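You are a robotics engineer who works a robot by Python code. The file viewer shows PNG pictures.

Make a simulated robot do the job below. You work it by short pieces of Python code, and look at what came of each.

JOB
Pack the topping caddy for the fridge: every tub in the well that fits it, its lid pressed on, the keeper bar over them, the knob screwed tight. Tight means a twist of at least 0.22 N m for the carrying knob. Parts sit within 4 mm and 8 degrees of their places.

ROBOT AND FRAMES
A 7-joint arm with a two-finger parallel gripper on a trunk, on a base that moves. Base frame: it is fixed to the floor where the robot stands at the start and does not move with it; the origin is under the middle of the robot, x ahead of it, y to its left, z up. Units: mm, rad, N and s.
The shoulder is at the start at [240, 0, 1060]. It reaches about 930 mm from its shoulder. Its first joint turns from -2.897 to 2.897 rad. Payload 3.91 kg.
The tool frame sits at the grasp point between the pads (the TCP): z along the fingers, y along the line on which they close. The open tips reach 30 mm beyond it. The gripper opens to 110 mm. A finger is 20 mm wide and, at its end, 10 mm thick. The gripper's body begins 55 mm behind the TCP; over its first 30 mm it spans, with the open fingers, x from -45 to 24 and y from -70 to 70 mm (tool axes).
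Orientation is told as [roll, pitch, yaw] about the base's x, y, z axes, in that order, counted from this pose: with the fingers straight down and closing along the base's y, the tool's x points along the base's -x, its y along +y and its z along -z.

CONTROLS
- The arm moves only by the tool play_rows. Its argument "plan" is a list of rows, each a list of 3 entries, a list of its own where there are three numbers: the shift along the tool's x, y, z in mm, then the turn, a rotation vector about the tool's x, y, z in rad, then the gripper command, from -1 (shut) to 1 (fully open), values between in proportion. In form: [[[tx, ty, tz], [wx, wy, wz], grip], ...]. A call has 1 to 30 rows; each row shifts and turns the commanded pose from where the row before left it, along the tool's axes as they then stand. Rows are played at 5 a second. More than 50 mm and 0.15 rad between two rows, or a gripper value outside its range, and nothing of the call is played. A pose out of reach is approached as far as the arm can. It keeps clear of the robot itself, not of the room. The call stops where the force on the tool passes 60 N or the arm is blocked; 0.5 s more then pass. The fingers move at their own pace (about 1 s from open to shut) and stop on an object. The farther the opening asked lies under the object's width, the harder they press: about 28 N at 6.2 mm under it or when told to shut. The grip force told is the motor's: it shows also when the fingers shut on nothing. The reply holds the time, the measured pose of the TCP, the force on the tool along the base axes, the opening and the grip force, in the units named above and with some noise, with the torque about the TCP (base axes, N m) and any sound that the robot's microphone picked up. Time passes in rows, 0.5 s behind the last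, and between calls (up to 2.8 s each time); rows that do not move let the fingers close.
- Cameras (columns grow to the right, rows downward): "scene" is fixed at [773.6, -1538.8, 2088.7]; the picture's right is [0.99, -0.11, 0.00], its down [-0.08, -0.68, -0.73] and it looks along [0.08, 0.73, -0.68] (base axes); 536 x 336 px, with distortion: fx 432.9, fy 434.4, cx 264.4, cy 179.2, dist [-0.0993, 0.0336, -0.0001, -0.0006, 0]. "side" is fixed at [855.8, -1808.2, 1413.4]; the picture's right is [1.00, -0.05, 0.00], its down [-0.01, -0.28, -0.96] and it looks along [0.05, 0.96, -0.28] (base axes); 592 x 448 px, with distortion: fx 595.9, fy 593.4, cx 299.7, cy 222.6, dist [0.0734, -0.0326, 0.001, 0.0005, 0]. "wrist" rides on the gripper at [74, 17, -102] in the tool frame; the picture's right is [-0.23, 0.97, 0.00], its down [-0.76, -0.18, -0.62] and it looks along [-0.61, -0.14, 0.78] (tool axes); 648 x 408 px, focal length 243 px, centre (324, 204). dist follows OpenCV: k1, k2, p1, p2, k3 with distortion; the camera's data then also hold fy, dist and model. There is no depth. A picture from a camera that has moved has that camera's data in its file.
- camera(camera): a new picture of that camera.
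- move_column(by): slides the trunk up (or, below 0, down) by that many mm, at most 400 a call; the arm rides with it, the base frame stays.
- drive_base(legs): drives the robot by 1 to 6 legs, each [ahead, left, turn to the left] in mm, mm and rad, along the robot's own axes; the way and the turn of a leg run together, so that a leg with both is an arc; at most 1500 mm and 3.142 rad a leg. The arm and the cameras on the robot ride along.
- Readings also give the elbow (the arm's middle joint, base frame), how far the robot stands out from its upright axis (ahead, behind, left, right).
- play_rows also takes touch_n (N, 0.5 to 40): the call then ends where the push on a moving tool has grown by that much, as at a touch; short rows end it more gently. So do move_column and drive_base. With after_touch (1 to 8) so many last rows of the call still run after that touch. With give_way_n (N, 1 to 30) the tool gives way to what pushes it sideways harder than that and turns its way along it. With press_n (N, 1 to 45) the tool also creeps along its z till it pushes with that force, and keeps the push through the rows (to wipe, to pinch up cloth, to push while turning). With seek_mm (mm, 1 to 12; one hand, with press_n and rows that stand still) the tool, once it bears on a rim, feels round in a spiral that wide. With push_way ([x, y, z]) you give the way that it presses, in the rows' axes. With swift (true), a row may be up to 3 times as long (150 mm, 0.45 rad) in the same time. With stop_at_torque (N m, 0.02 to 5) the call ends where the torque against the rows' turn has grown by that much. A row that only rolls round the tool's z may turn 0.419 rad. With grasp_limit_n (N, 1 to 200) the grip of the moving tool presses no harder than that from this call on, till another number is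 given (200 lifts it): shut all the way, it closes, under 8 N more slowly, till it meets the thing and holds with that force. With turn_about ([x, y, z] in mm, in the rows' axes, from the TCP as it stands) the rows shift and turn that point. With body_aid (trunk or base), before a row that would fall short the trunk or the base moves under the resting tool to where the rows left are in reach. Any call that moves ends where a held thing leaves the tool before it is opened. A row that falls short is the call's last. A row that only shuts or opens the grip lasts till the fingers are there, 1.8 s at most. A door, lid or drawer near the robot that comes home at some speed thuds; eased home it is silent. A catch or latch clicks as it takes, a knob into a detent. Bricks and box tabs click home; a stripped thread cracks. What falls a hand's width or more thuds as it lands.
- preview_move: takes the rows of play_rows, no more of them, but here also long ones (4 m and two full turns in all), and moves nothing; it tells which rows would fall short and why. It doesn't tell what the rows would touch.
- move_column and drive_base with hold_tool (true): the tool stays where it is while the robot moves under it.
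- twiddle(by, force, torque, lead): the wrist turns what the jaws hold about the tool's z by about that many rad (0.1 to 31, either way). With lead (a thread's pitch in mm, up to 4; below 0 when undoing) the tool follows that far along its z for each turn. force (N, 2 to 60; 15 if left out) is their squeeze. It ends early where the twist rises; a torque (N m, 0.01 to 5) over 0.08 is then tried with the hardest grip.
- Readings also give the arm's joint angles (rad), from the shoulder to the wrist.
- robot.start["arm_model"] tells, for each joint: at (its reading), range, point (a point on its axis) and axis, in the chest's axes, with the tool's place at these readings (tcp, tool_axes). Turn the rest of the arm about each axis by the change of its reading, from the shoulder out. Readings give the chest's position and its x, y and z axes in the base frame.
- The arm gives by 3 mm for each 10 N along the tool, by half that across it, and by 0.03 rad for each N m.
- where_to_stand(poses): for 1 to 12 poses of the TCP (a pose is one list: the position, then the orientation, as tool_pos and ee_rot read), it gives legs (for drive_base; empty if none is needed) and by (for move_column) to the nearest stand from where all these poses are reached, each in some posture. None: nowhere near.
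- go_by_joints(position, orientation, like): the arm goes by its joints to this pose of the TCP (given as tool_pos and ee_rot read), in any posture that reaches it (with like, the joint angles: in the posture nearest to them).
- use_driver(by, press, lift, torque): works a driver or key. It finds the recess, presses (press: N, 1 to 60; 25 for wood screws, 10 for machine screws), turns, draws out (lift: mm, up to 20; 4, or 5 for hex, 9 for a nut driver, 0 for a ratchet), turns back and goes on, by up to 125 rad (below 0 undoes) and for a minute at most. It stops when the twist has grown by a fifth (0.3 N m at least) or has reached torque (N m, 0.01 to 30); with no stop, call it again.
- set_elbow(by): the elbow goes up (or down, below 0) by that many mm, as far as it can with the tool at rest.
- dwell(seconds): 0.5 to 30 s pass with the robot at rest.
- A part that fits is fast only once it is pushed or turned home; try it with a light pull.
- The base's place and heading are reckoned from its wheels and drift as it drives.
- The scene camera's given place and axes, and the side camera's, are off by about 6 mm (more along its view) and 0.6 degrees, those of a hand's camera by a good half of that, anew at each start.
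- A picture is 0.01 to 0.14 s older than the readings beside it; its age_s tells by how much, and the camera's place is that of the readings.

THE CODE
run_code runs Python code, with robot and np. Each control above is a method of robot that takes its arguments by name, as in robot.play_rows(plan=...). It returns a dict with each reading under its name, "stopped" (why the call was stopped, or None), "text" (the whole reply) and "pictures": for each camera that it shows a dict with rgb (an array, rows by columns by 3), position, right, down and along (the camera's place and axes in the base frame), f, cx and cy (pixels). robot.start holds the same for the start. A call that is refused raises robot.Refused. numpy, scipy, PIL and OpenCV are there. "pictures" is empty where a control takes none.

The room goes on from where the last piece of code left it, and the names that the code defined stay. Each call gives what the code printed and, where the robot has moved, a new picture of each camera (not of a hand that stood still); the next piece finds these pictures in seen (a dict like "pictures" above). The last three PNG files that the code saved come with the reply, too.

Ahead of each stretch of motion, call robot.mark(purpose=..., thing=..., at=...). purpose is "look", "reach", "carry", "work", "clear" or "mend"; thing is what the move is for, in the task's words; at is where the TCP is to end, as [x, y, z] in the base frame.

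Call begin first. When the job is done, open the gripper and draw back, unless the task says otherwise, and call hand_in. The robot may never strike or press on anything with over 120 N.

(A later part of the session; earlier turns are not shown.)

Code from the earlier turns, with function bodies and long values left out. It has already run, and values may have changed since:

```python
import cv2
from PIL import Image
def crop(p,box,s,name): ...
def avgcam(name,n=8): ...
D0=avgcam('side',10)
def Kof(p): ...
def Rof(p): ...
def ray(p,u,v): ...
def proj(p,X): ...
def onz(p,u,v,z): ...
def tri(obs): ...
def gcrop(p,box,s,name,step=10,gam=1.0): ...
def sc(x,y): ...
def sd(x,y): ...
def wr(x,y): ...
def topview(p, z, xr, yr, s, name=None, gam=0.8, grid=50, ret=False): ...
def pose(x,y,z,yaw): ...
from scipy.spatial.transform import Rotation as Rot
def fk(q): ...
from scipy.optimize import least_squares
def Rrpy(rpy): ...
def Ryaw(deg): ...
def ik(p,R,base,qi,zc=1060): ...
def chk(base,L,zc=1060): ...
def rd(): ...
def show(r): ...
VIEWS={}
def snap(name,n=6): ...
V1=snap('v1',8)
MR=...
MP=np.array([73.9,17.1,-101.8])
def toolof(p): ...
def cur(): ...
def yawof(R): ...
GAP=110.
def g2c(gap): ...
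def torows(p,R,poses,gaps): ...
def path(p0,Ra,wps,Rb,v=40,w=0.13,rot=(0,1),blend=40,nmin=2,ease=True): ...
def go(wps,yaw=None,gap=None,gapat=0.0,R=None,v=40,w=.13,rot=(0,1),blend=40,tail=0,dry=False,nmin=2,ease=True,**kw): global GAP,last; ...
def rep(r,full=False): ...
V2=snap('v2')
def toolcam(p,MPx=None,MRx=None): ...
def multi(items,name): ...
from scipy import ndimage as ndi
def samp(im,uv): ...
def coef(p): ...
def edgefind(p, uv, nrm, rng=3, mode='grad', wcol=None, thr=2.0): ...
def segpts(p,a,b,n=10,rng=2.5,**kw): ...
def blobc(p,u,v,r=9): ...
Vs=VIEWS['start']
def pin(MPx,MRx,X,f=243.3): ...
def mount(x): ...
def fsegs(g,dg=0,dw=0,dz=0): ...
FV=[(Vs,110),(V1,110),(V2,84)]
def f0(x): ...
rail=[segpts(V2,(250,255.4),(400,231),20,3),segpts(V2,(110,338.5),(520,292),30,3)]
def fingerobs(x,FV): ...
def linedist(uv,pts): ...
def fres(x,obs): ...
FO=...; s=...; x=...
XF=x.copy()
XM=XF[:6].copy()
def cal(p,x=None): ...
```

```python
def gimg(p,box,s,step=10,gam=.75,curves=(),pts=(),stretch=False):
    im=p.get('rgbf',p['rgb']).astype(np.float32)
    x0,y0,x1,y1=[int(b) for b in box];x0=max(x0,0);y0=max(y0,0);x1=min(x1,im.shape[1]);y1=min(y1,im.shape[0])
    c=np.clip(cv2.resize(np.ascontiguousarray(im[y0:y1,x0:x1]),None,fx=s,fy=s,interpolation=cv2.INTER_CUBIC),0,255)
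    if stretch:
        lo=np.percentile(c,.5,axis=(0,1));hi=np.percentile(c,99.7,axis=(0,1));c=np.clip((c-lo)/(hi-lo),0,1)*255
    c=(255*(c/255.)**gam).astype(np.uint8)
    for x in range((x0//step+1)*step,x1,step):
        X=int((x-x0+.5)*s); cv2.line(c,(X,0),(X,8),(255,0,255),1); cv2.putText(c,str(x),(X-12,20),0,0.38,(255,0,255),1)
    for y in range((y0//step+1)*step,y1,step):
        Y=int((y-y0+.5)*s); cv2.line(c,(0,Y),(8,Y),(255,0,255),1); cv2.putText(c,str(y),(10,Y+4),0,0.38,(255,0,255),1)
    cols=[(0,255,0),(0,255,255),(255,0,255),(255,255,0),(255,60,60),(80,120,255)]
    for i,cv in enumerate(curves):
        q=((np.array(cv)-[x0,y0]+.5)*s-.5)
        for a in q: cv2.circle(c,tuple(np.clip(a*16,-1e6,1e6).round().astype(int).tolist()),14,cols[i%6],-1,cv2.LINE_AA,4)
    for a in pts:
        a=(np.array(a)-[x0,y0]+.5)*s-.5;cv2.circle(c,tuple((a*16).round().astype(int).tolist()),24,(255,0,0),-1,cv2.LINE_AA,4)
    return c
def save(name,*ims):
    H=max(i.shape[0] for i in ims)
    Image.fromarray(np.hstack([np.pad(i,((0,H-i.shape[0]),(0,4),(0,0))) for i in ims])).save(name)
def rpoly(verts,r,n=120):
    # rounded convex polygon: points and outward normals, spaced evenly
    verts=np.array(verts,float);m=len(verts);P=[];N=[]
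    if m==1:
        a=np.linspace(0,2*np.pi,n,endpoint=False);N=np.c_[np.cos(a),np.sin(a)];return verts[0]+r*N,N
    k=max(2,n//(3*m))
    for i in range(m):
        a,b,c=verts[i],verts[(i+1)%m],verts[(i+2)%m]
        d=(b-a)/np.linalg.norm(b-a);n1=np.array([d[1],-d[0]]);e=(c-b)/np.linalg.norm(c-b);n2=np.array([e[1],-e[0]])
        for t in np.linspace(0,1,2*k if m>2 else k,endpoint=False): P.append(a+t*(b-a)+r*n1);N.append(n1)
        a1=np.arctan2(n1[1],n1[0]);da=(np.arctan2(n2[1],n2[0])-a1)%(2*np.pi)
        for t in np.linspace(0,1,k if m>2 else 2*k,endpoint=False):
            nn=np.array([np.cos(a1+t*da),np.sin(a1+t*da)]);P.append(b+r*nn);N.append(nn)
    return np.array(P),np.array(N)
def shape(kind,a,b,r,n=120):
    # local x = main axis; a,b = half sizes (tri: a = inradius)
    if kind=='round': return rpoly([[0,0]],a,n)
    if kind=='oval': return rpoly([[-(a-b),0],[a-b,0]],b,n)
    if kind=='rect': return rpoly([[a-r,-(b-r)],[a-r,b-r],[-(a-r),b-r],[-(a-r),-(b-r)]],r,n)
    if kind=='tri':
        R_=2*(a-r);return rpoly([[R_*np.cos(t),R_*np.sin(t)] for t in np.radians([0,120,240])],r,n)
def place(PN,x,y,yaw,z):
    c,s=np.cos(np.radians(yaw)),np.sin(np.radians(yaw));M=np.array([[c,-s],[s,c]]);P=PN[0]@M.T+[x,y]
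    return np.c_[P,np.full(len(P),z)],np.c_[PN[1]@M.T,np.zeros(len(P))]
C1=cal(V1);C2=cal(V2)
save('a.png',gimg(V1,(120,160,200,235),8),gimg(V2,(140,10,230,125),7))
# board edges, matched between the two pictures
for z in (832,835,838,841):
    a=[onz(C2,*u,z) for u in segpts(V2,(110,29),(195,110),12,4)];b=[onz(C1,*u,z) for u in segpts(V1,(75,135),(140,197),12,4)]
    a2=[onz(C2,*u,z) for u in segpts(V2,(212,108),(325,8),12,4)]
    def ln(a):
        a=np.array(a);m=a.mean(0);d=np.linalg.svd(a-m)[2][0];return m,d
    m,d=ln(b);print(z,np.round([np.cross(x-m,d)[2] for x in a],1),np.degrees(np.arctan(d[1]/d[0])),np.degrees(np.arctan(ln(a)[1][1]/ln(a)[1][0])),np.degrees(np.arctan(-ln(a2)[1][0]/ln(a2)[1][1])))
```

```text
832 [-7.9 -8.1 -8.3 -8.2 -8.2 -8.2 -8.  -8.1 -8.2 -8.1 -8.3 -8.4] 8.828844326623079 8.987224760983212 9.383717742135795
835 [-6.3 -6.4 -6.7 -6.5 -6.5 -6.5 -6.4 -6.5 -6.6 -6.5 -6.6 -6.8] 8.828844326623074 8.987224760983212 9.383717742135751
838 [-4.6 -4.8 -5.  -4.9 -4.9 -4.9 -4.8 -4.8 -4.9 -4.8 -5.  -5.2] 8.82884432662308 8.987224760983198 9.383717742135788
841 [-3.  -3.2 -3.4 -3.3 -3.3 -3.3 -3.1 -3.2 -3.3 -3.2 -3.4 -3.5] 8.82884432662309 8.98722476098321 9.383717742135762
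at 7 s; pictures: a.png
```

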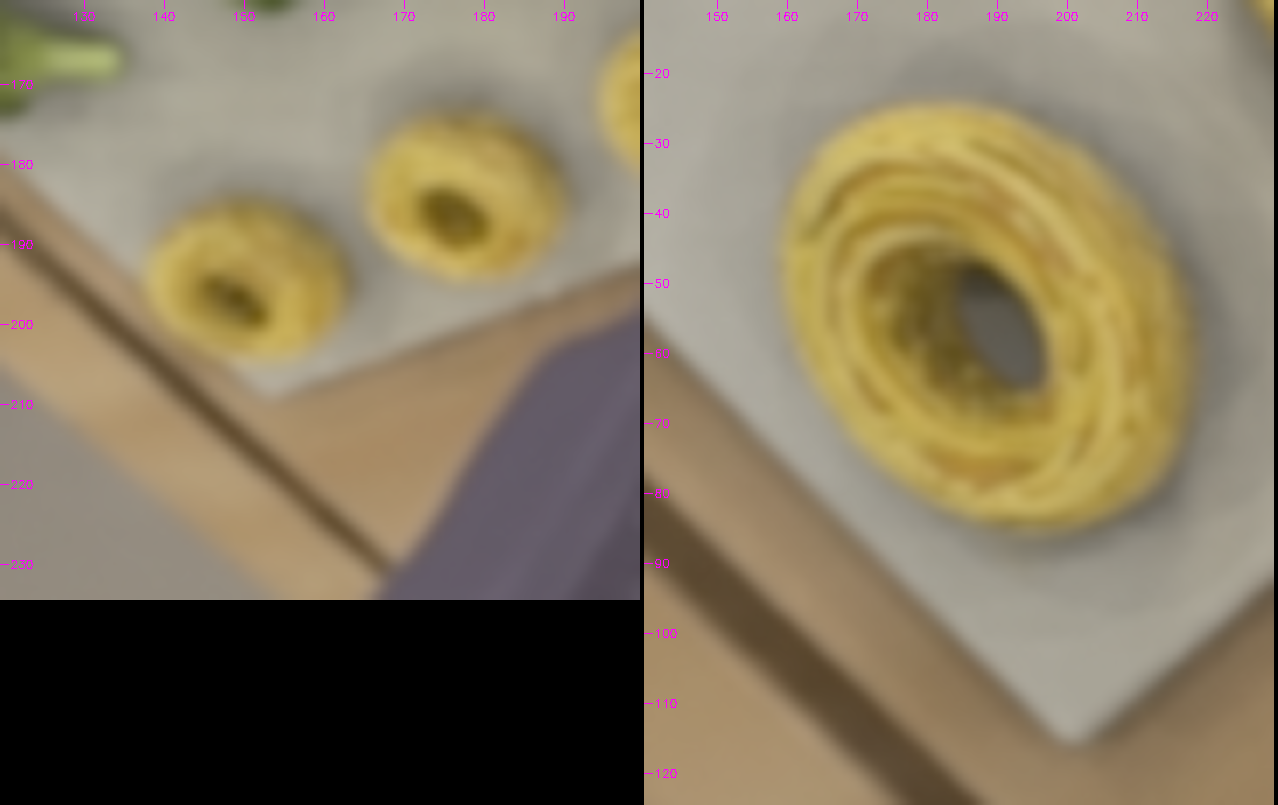

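```python
print(tri([(C1,153.4,209.6),(C2,201,116.5)]))
# table end edge (near side of the dark gap) and the next table's edge
for (a1,b1),(a2,b2) in [(((122,186.3),(165,225)),((142,78.5),(185,121))),(((120,188.5),(163,227.5)),((140,84),(175,121)))]:
    p1=segpts(V1,a1,b1,10,1.5);p2=segpts(V2,a2,b2,10,2.5)
    for z in (832,838,844):
        m,d=ln([onz(C1,*u,z) for u in p1]);print(z,np.mean([np.cross(onz(C2,*u,z)-m,d)[2] for u in p2]).round(2),len(p1),len(p2))
def sil(cam,PN,x,y,yaw,z0,z1):
    # silhouette points of a prism: bottom edge where the wall faces the camera, top edge where it faces away
    B,N=place(PN,x,y,yaw,z0);T=B.copy();T[:,2]=z1
    face=((cam['position']-B)*N).sum(1)>0
    return np.where(face[:,None],B,T),N,face
def outl(cam,PN,x,y,yaw,zs): return [proj(cam,place(PN,x,y,yaw,z)[0]) for z in zs]
ZT=838
PNt=shape('tri',20.5,0,7);PNs=shape('rect',26,26,7)
save('a.png',gimg(V2,(260,50,370,210),7,curves=outl(C2,PNt,1150.5,-649.5,-104,(ZT,ZT+47))+outl(C2,PNs,1062,-639,3,(ZT,ZT+47))),gimg(V2,(260,50,370,210),7,stretch=True))
```

```text
(array([1032.51255249, -754.40800798,  847.64468066]), [array([-0.3, -0. ]), array([0.6, 0.1])])
832 -3.02 10 10
838 0.03 10 10
844 3.07 10 10
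832 -1.91 10 2
838 1.03 10 2
844 3.98 10 2
at 7 s; pictures: a.png
```

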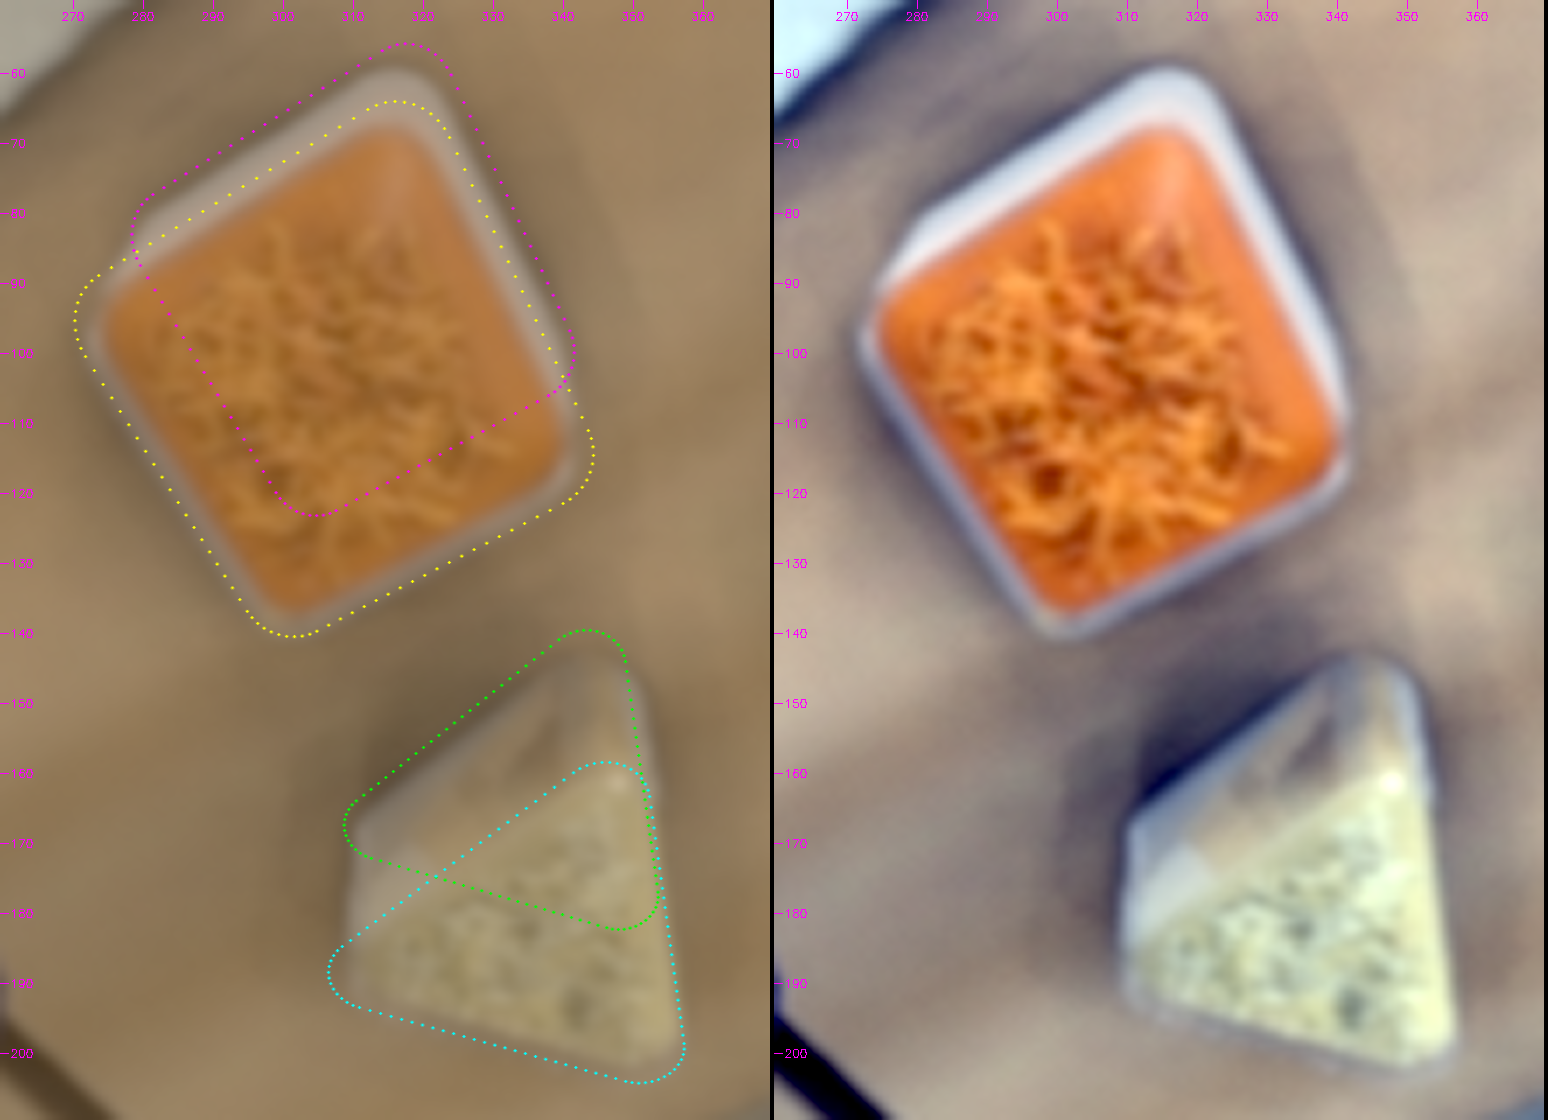

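```python
def handmask(cam,gap,pad=3):
    a,b=mount(XM);m=np.zeros((408,648),np.uint8)
    cv2.fillPoly(m,[np.array([[129,274],[512,214],[573,280],[648,375],[648,408],[30,408],[80,338]],np.int32)],1)
    for s in(-1,1):
        y=gap/2+.7
        for (y0,y1,z0,z1) in((y,y+10.5,30,5),(y,y+15,8,-60)):
            pts=np.array([[x,s*yy,z] for x in(-10,10) for yy in(y0,y1) for z in(z0,z1)])
            cv2.fillConvexPoly(m,cv2.convexHull(pin(a,b,pts).round().astype(np.int32)),1)
    return cv2.dilate(m,np.ones((2*pad+1,2*pad+1),np.uint8))>0
def inmask(m,uv):
    u=np.clip(uv[:,0].round().astype(int),0,647);v=np.clip(uv[:,1].round().astype(int),0,407);return m[v,u]
KEYS=['x','y','yaw','a','b','r','z0','z1']
def mpts(kind,P,cam,mode,sel=None):
    PN=shape(kind,P['a'],P['b'],P['r'])
    if mode=='sil':
        B,N=place(PN,P['x'],P['y'],P['yaw'],P['z0'])
        if sel is None: sel=((cam['position']-B)*N).sum(1)>0
        B[~sel,2]=P['z1'];return B,N,sel
    B,N=place(PN,P['x'],P['y'],P['yaw'],P['z1']);return B,N,sel
def imgn(cam,X,N):
    uv=proj(cam,X);T=np.c_[-N[:,1],N[:,0],N[:,2]];t=proj(cam,X+.5*T)-uv;t/=np.linalg.norm(t,axis=1)[:,None]
    n=np.c_[t[:,1],-t[:,0]];n*=np.sign(((proj(cam,X+.5*N)-uv)*n).sum(1))[:,None];return uv,n
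def fit(kind,P0,views,free,mode='sil',emode='grad',wcol=None,rngs=(4,3,2,1.5),thr=1.5,prior={},name=None,s=6,keep=None,quiet=False):
    P=dict(P0)
    for rng in rngs:
        obs=[]
        for cam,m in views:
            X,N,sel=mpts(kind,P,cam,mode);uv,n=imgn(cam,X,N)
            off,st,ok=edgefind(cam,uv,n,rng,emode,wcol,thr)
            if m is not None: ok&=~inmask(m,uv)
            if keep is not None: ok&=keep(X,N,sel,cam)
            obs.append((cam,sel,(uv+off[:,None]*n),n,ok))
        def f(v):
            Q=dict(P);Q.update(zip(free,v))
            o=[((proj(cam,mpts(kind,Q,cam,mode,sel)[0])-e)*n).sum(1)[ok] for cam,sel,e,n,ok in obs]
            return np.r_[np.concatenate(o),[(Q[k]-mu)/sd*.5 for k,(mu,sd) in prior.items()]]
        so=least_squares(f,[P[k] for k in free],loss='cauchy',f_scale=.5);P.update(zip(free,so.x))
    if not quiet: print(kind,{k:round(float(v),2) for k,v in P.items()},'n',len(so.fun),'med',np.median(np.abs(so.fun)).round(2))
    if name:
        ims=[]
        for cam,sel,e,n,ok in obs:
            uv=proj(cam,mpts(kind,P,cam,mode,sel)[0]);lo=uv.min(0)-12;hi=uv.max(0)+12
            ss=max(2,min(s,int(1500/len(obs)/(hi[0]-lo[0]))))
            ims.append(gimg(cam,(*lo,*hi),ss,curves=[uv],pts=e[ok]))
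        save(name,*ims)
    return P
m2=handmask(C2,84)
Psq=fit('rect',dict(x=1063,y=-639,yaw=3,a=25,b=25,r=7,z0=838,z1=884),[(C2,m2)],['x','y','yaw','a','b','r','z1'],wcol=(0,0,-1),name='a.png',s=8,prior={'z1':(884,3)})
Ptri=fit('tri',dict(x=1152,y=-648.5,yaw=-104,a=19,b=0,r=7,z0=838,z1=884),[(C2,m2)],['x','y','yaw','a','r','z1'],wcol=(0,0,-1),name='b.png',s=10,prior={'z1':(884,2)})
```

```text
rect {'x': 1063.45, 'y': -640.5, 'yaw': 3.85, 'a': 25.47, 'b': 25.49, 'r': 8.54, 'z0': 838.0, 'z1': 883.02} n 121 med 0.06
tri {'x': 1154.0, 'y': -650.15, 'yaw': -104.71, 'a': 20.61, 'b': 0.0, 'r': 8.5, 'z0': 838.0, 'z1': 876.32} n 114 med 0.1
at 7 s; pictures: a.png, b.png
```

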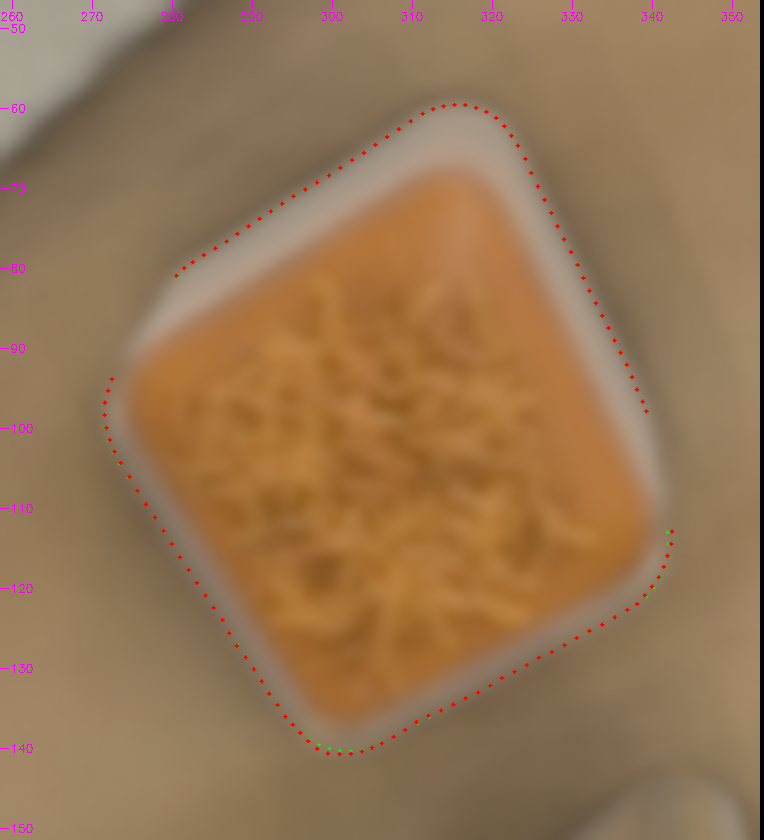

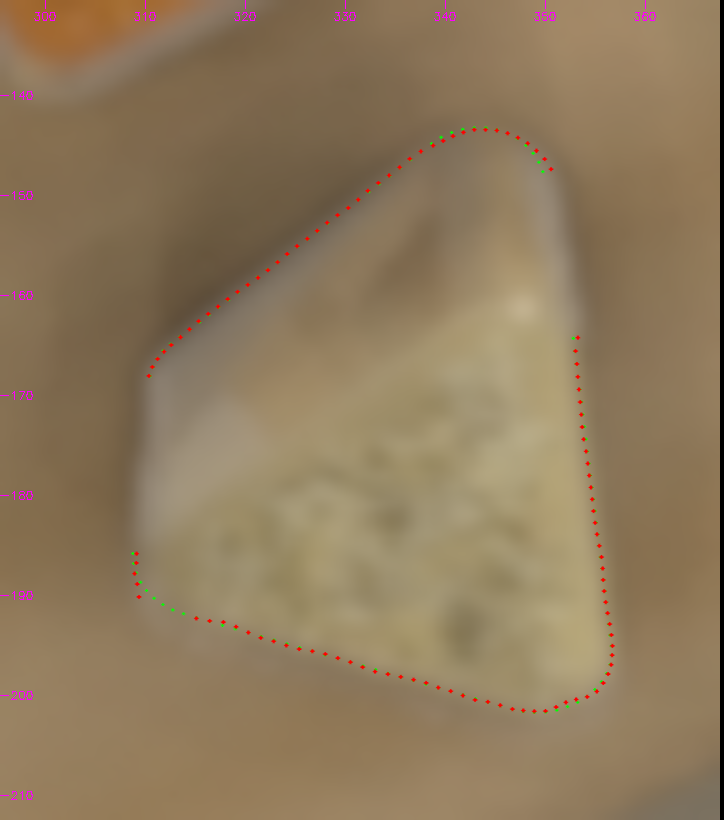

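```python
robot.mark(purpose='reach',thing='triangular tub',at=[1152.5,-656,891])
go([[1145,-654,965],[1152.5,-656.1,935]],yaw=-14.7,gap=74,v=30);
V3=snap('v3');coef(V3);C3=cal(V3);m3=handmask(C3,74)
Ptri=fit('tri',dict(Ptri,z1=883),[(C3,m3)],['x','y','yaw','a','r'],wcol=(-.6,0,-1),name='b.png',s=10,rngs=(2,1.5,1.5))
Ptri2=fit('tri',dict(Ptri,z1=883),[(C3,m3),(C2,m2)],['x','y','yaw','a','r','z0'],wcol=(0,0,-1),name='a.png',s=10,rngs=(2,1.5,1.5),keep=lambda X,N,sel,cam:sel)
```

```text
TCP [1154.5 -656.2  936.2] rpy [  0.25  -0.42 -14.47] | read [1154.1, -655.4, 936.7] F [-0.3, 0.6, -0.5] T [-0.01, 0.01, -0.01] gap 74.1 gf 0.0 stopped None
    joint angles: [1.009, 1.686, -1.503, 1.299, -1.478, 1.66, -2.576] ; elbow: [799.4, -728.4, 1104.7] ; joints allow a turn about the tool's z of: [5.585, -0.349] | chest z 1060.0
tri {'x': 1153.77, 'y': -650.76, 'yaw': -104.38, 'a': 20.45, 'b': 0.0, 'r': 8.2, 'z0': 838.0, 'z1': 883.0} n 109 med 0.22
tri {'x': 1154.4, 'y': -650.06, 'yaw': -104.79, 'a': 21.47, 'b': 0.0, 'r': 9.96, 'z0': 838.97, 'z1': 883.0} n 83 med 0.06
at 9 s; pictures: scene, wrist, side, b.png, a.png
```

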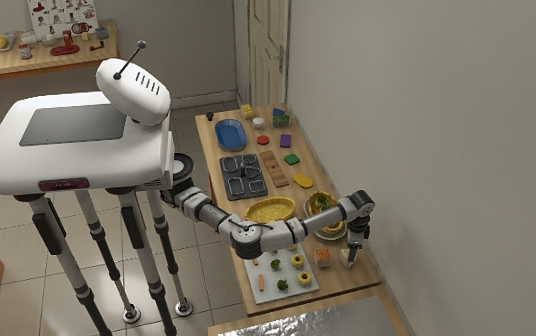

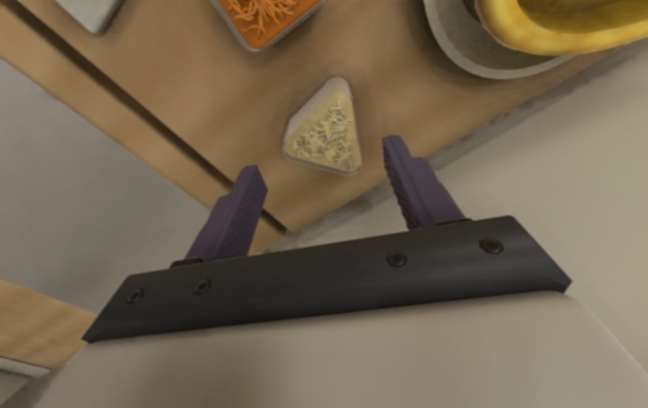

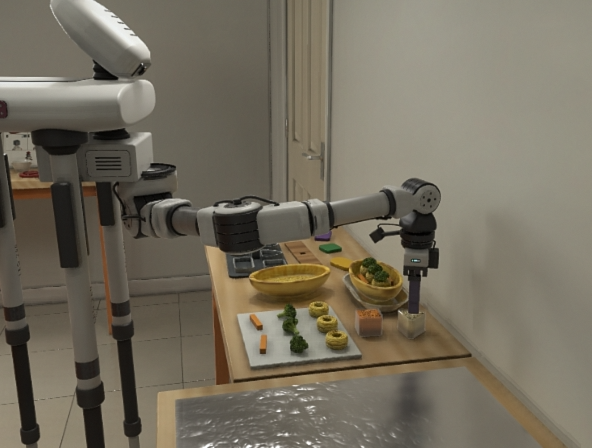

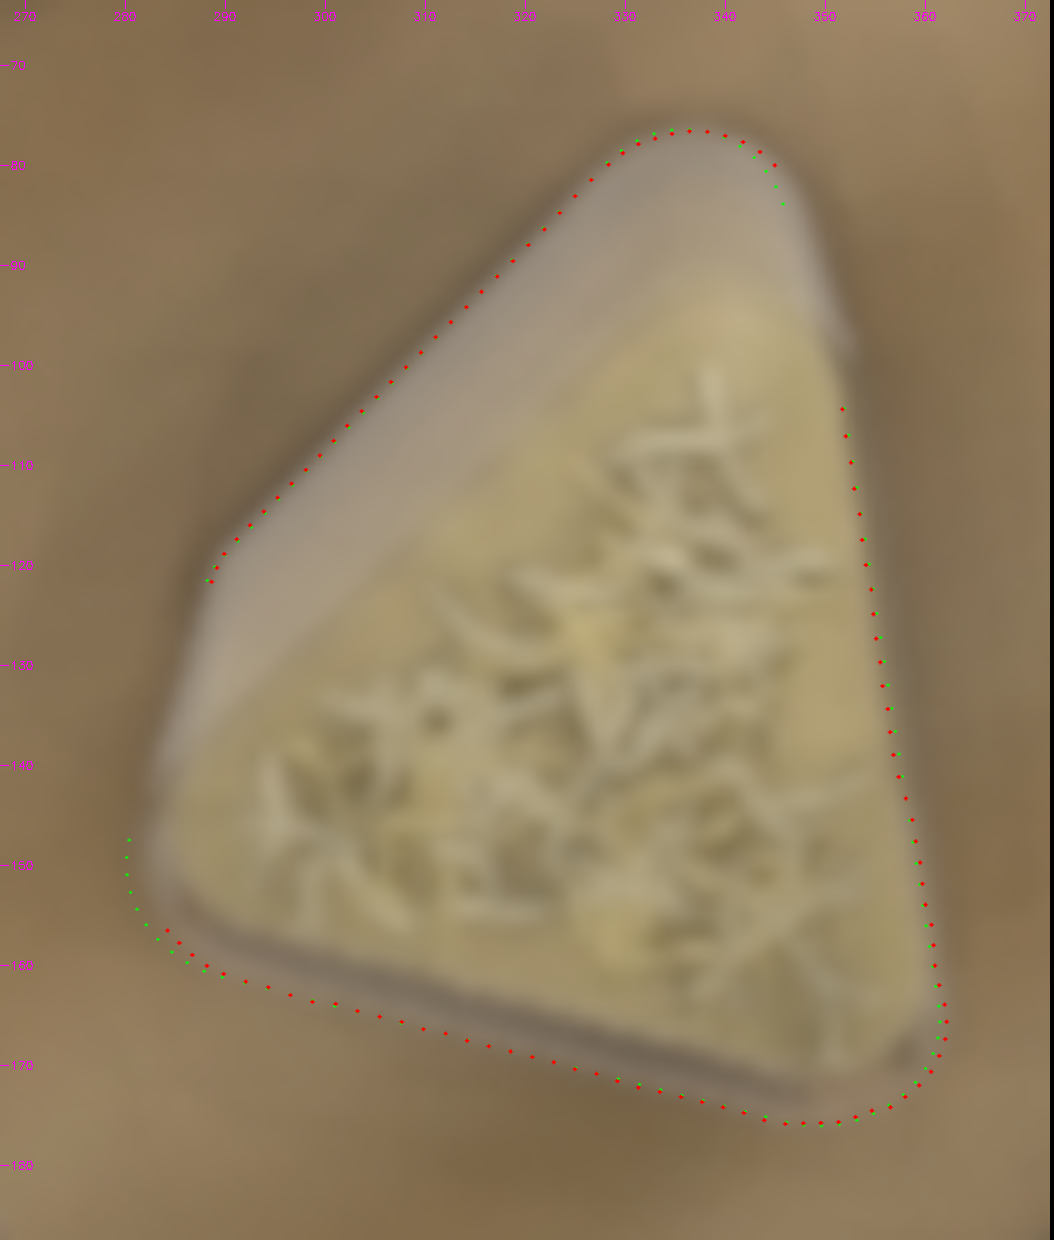

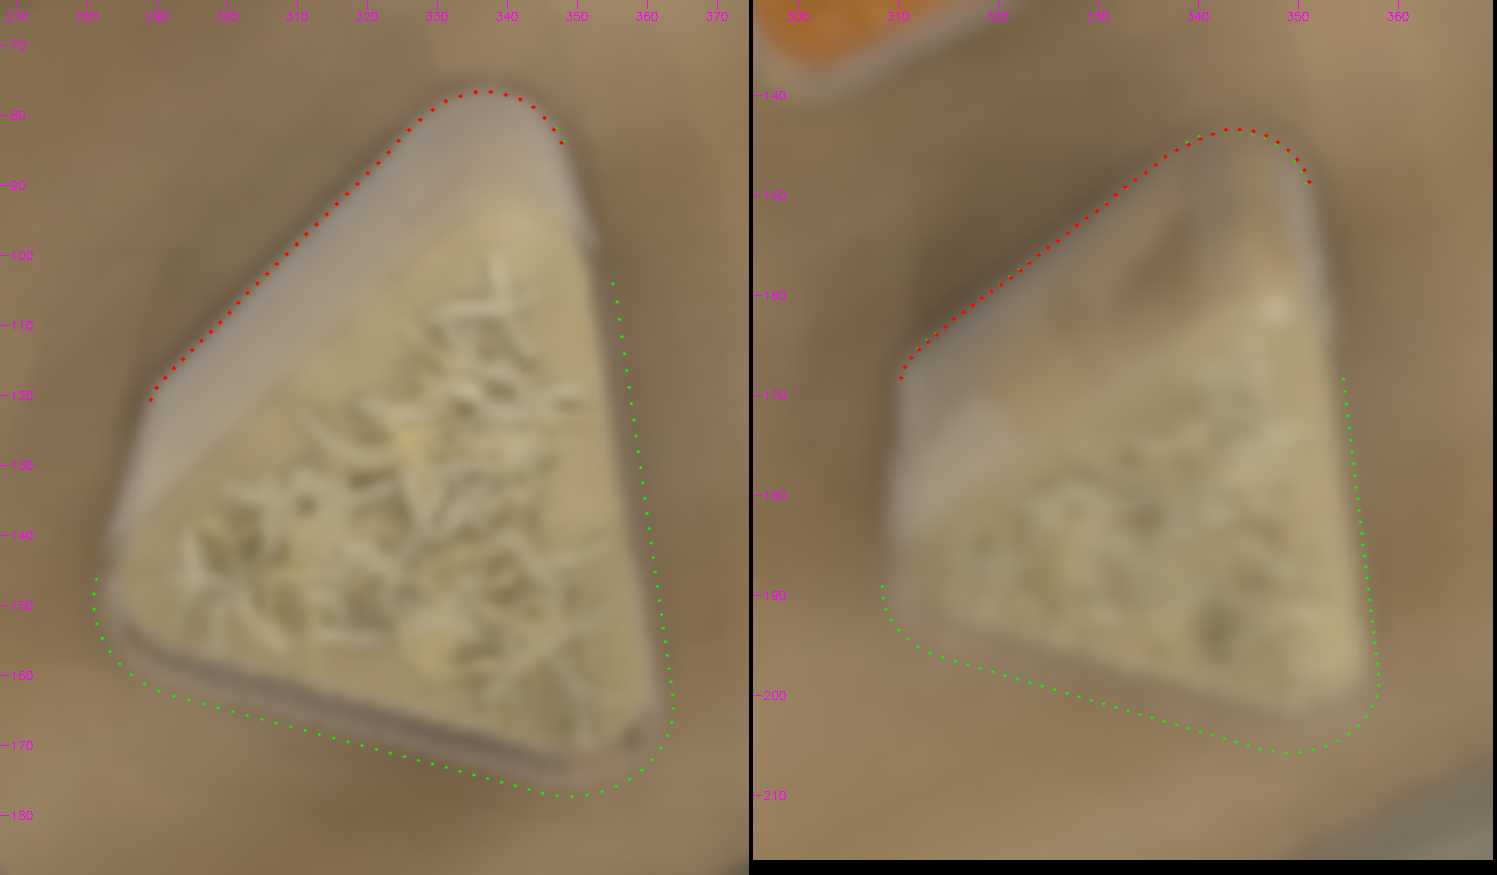

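```python
def grip(gap,n=1,**kw):
    global GAP,last
    last=robot.play_rows(plan=[[[0,0,0],[0,0,0],g2c(gap)]]*n,**kw);GAP=gap;return rep(last)
go([1152.8,-655.7,891],yaw=-14.7,v=18);
grip(0);
V4=snap('v4');coef(V4);C4=cal(V4)
save('a.png',gimg(V4,(240,80,420,260),6,curves=outl(C4,shape('tri',21.5,0,10),1154.3,-650.1,-104.7,(838,876))))
```

```text
TCP [1153.5 -654.9  891.9] rpy [ -0.29  -0.03 -14.95] | read [1153.6, -655.3, 891.3] F [1.4, 0.1, 0.6] T [-0.03, -0.01, 0.02] gap 74.1 gf 0.0 stopped None
    joint angles: [1.016, 1.632, -1.553, 1.325, -1.52, 1.609, -2.555] ; elbow: [800.4, -734.6, 1084.0] ; joints allow a turn about the tool's z of: [5.585, -0.349] | chest z 1060.0
TCP [1153.5 -654.9  892. ] rpy [ -0.24  -0.05 -14.95] | read [1153.5, -655.3, 891.5] F [0.0, -0.4, 0.0] T [0.03, -0.01, 0.0] gap 52.7 gf 28.1 stopped None
    mean force: [-0.22, -0.02, -0.18] ; joint angles: [1.016, 1.632, -1.552, 1.325, -1.52, 1.607, -2.555] ; elbow: [798.5, -737.2, 1083.2] ; joints allow a turn about the tool's z of: [5.585, -0.349] | chest z 1060.0
at 12 s; pictures: scene, wrist, side, a.png
```

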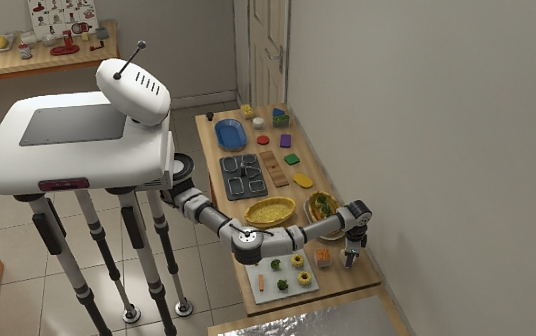

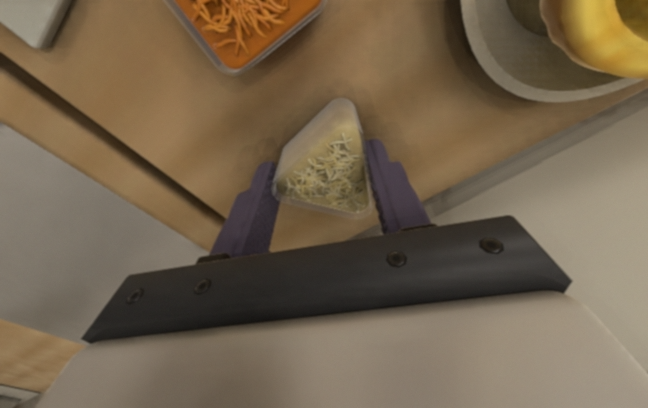

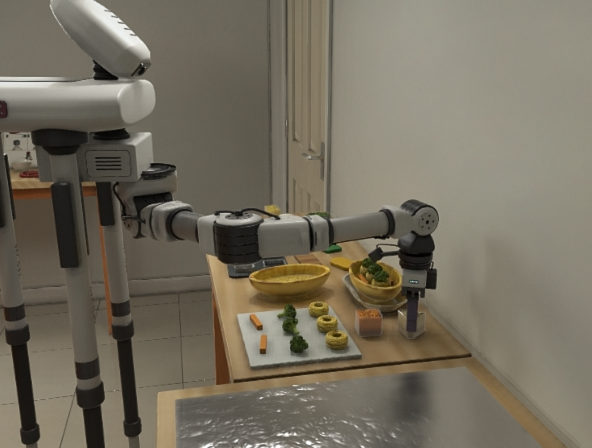

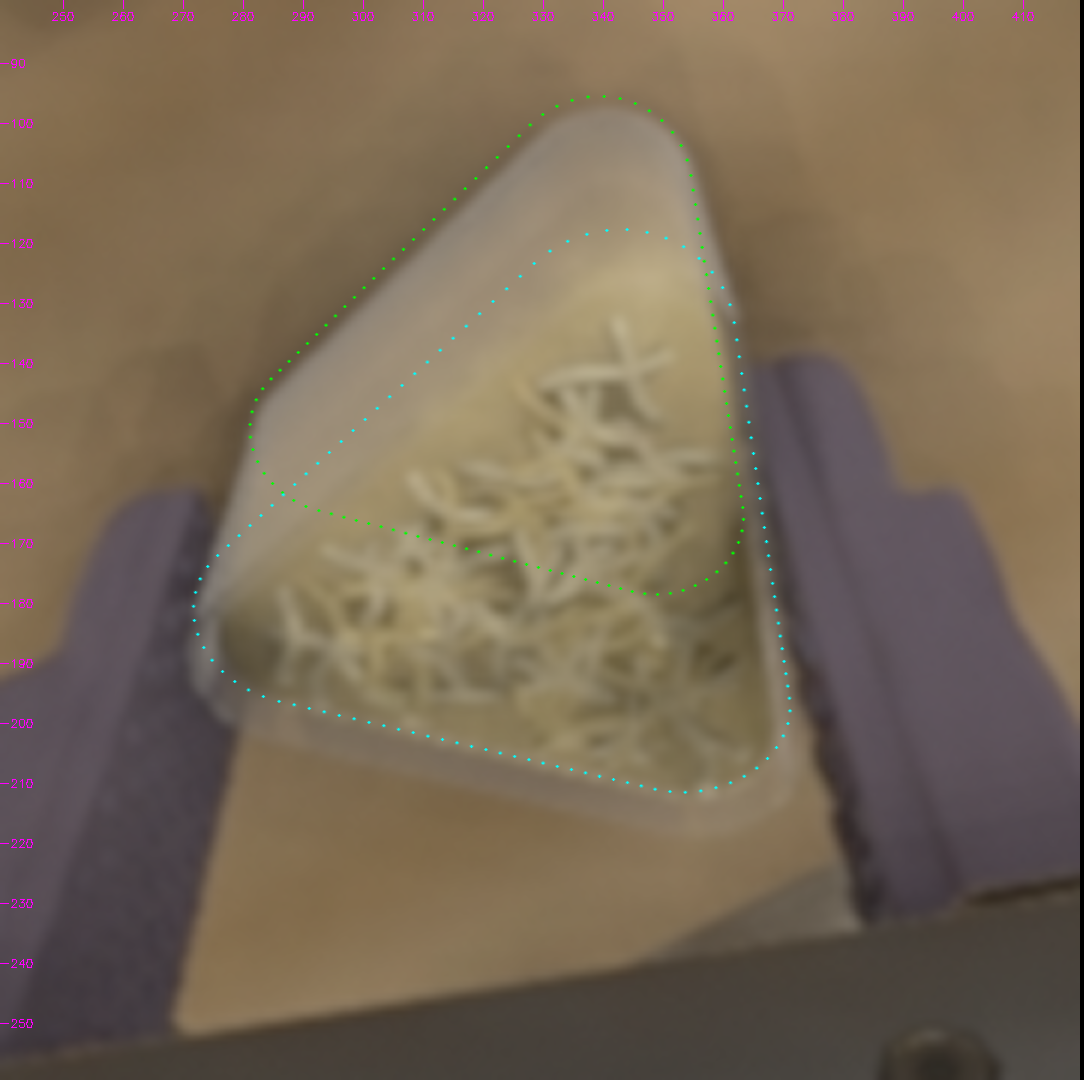

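```python
m4=handmask(C4,53,1)
Pt4=fit('tri',dict(Ptri2,z0=838,a=21.5,r=10),[(C4,m4)],['x','y','yaw'],wcol=(-.5,0,-1),rngs=(3,2,1.5),keep=lambda X,N,sel,cam:sel)
def inhand(P,cam):
    return dict(p=cam['tR'].T@(np.array([P['x'],P['y'],P['z0']])-cam['tp']),yaw=P['yaw']-yawof(cam['tR'])[2])
Ht=inhand(Pt4,C4);print(Ht)
for C,m in((C2,m2),(C3,m3),(C4,m4)):
    fit('rect',dict(Psq,a=24,b=24,r=7),[(C,m)],['x','y'],wcol=(-.5,0,-1),rngs=(3,2,1.5),keep=lambda X,N,sel,cam:~sel)
m1=handmask(C1,110)
WELL={}
for k,kind,P in [('tri','tri',dict(x=851,y=-164,yaw=6,a=27,b=0,r=14)),('sq','rect',dict(x=868,y=-257,yaw=6,a=31,b=31,r=12)),('round','round',dict(x=848,y=-72,yaw=6,a=32,b=0,r=0)),('rect','rect',dict(x=782,y=-246,yaw=96,a=47,b=27,r=12))]:
    P.update(z0=844,z1=858)
    WELL[k]=fit(kind,P,[(C1,m1)],{'tri':['x','y','yaw','a','r'],'rect':['x','y','yaw','a','b','r'],'round':['x','y','a']}[kind],mode='top',emode='ridge',thr=1,rngs=(4,3,2,1.5))
save('a.png',gimg(V1,(290,0,520,130),6,curves=[proj(C1,mpts(kd,WELL[k],C1,'top')[0]) for k,kd in(('tri','tri'),('sq','rect'),('round','round'),('rect','rect'))]))
save('b.png',gimg(D0,(220,228,295,282),18))
```

```text
tri {'x': 1155.59, 'y': -650.01, 'yaw': -104.93, 'a': 21.5, 'b': 0.0, 'r': 10.0, 'z0': 838.0, 'z1': 883.0} n 41 med 0.06
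{'p': array([-0.73389684,  5.51664591, 54.01738083]), 'yaw': np.float64(-89.98277406608848)}
rect {'x': 1064.89, 'y': -641.71, 'yaw': 3.85, 'a': 24.0, 'b': 24.0, 'r': 7.0, 'z0': 838.0, 'z1': 883.02} n 60 med 0.06
rect {'x': 1064.35, 'y': -641.64, 'yaw': 3.85, 'a': 24.0, 'b': 24.0, 'r': 7.0, 'z0': 838.0, 'z1': 883.02} n 10 med 0.1
rect {'x': 1063.41, 'y': -638.98, 'yaw': 3.85, 'a': 24.0, 'b': 24.0, 'r': 7.0, 'z0': 838.0, 'z1': 883.02} n 13 med 0.09
tri {'x': 854.24, 'y': -167.22, 'yaw': 7.01, 'a': 25.09, 'b': 0.0, 'r': 13.9, 'z0': 844.0, 'z1': 858.0} n 117 med 0.07
rect {'x': 867.67, 'y': -256.89, 'yaw': 6.55, 'a': 29.41, 'b': 29.2, 'r': 11.71, 'z0': 844.0, 'z1': 858.0} n 120 med 0.04
round {'x': 847.82, 'y': -76.44, 'yaw': 6.0, 'a': 30.97, 'b': 0.0, 'r': 0.0, 'z0': 844.0, 'z1': 858.0} n 120 med 0.04
rect {'x': 781.4, 'y': -246.53, 'yaw': 96.64, 'a': 45.95, 'b': 26.0, 'r': 12.14, 'z0': 844.0, 'z1': 858.0} n 95 med 0.03
at 12 s; pictures: a.png, b.png
```

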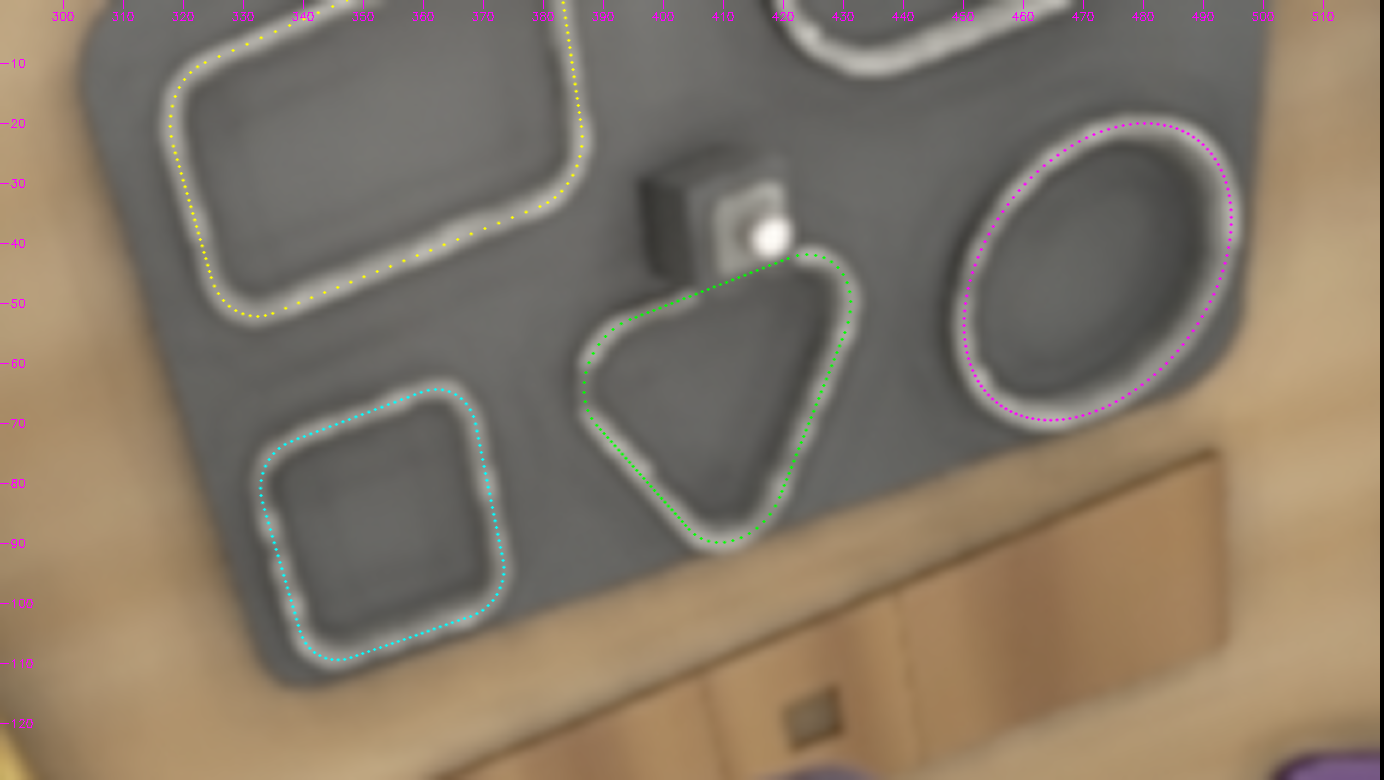

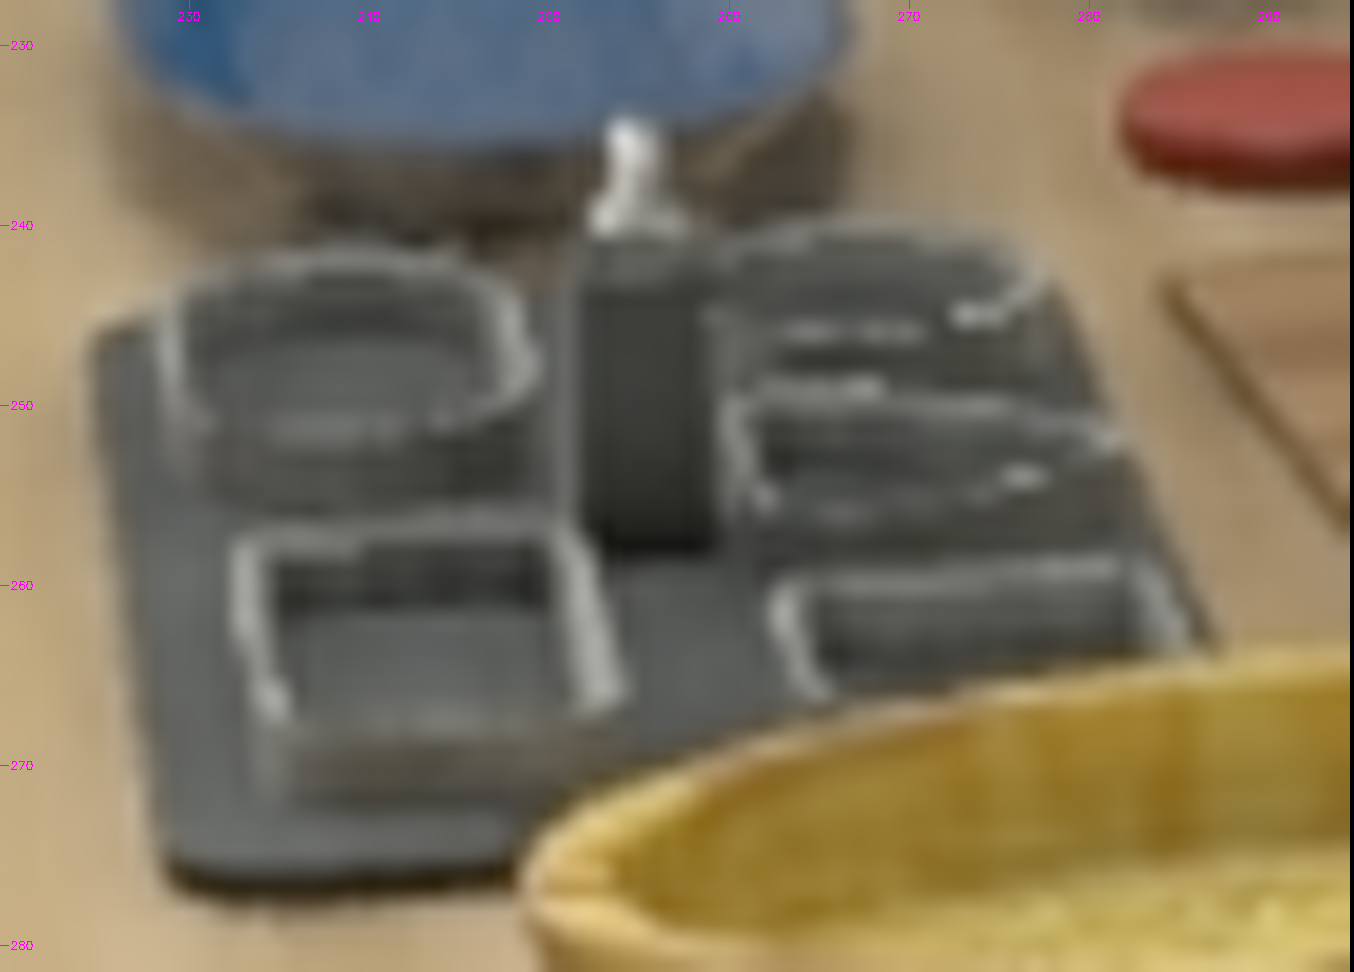

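```python
def tcp_for(H,x,y,z,yawobj):
    yt=yawobj-H['yaw'];return np.array([x,y,z])-Ryaw(yt)@H['p'],yt
T,yt=tcp_for(Ht,854.2,-167.2,843,6.6-120);print(T,yt)
robot.mark(purpose='carry',thing='triangular tub',at=T.round().tolist())
go([[1150,-652,1022],[900,-270,1022],[T[0]+1,T[1]-2,975]],yaw=yt,v=42,rot=(.15,.95),blend=70);
V5=snap('v5');coef(V5);C5=cal(V5)
save('a.png',gimg(V5,(150,0,560,230),3.5,curves=[proj(C5,mpts(kd,WELL[k],C5,'top')[0]) for k,kd in(('tri','tri'),('sq','rect'),('round','round'),('rect','rect'))]))
```

```text
[ 851.33410409 -171.9706003   897.01738083] -23.417225933911524
TCP [ 853.8 -173.2  975.8] rpy [ -0.07  -0.03 -23.45] | read [854.1, -172.2, 976.5] F [-0.1, 0.4, -0.8] T [-0.01, -0.03, -0.06] gap 52.7 gf 28.1 stopped None
    joint angles: [0.351, 1.911, -1.407, 2.126, -1.196, 1.527, -0.925] ; elbow: [907.3, -531.8, 1183.6] ; joints allow a turn about the tool's z of: [4.014, -2.094] | chest z 1060.0
at 16 s; pictures: scene, wrist, side, a.png
```

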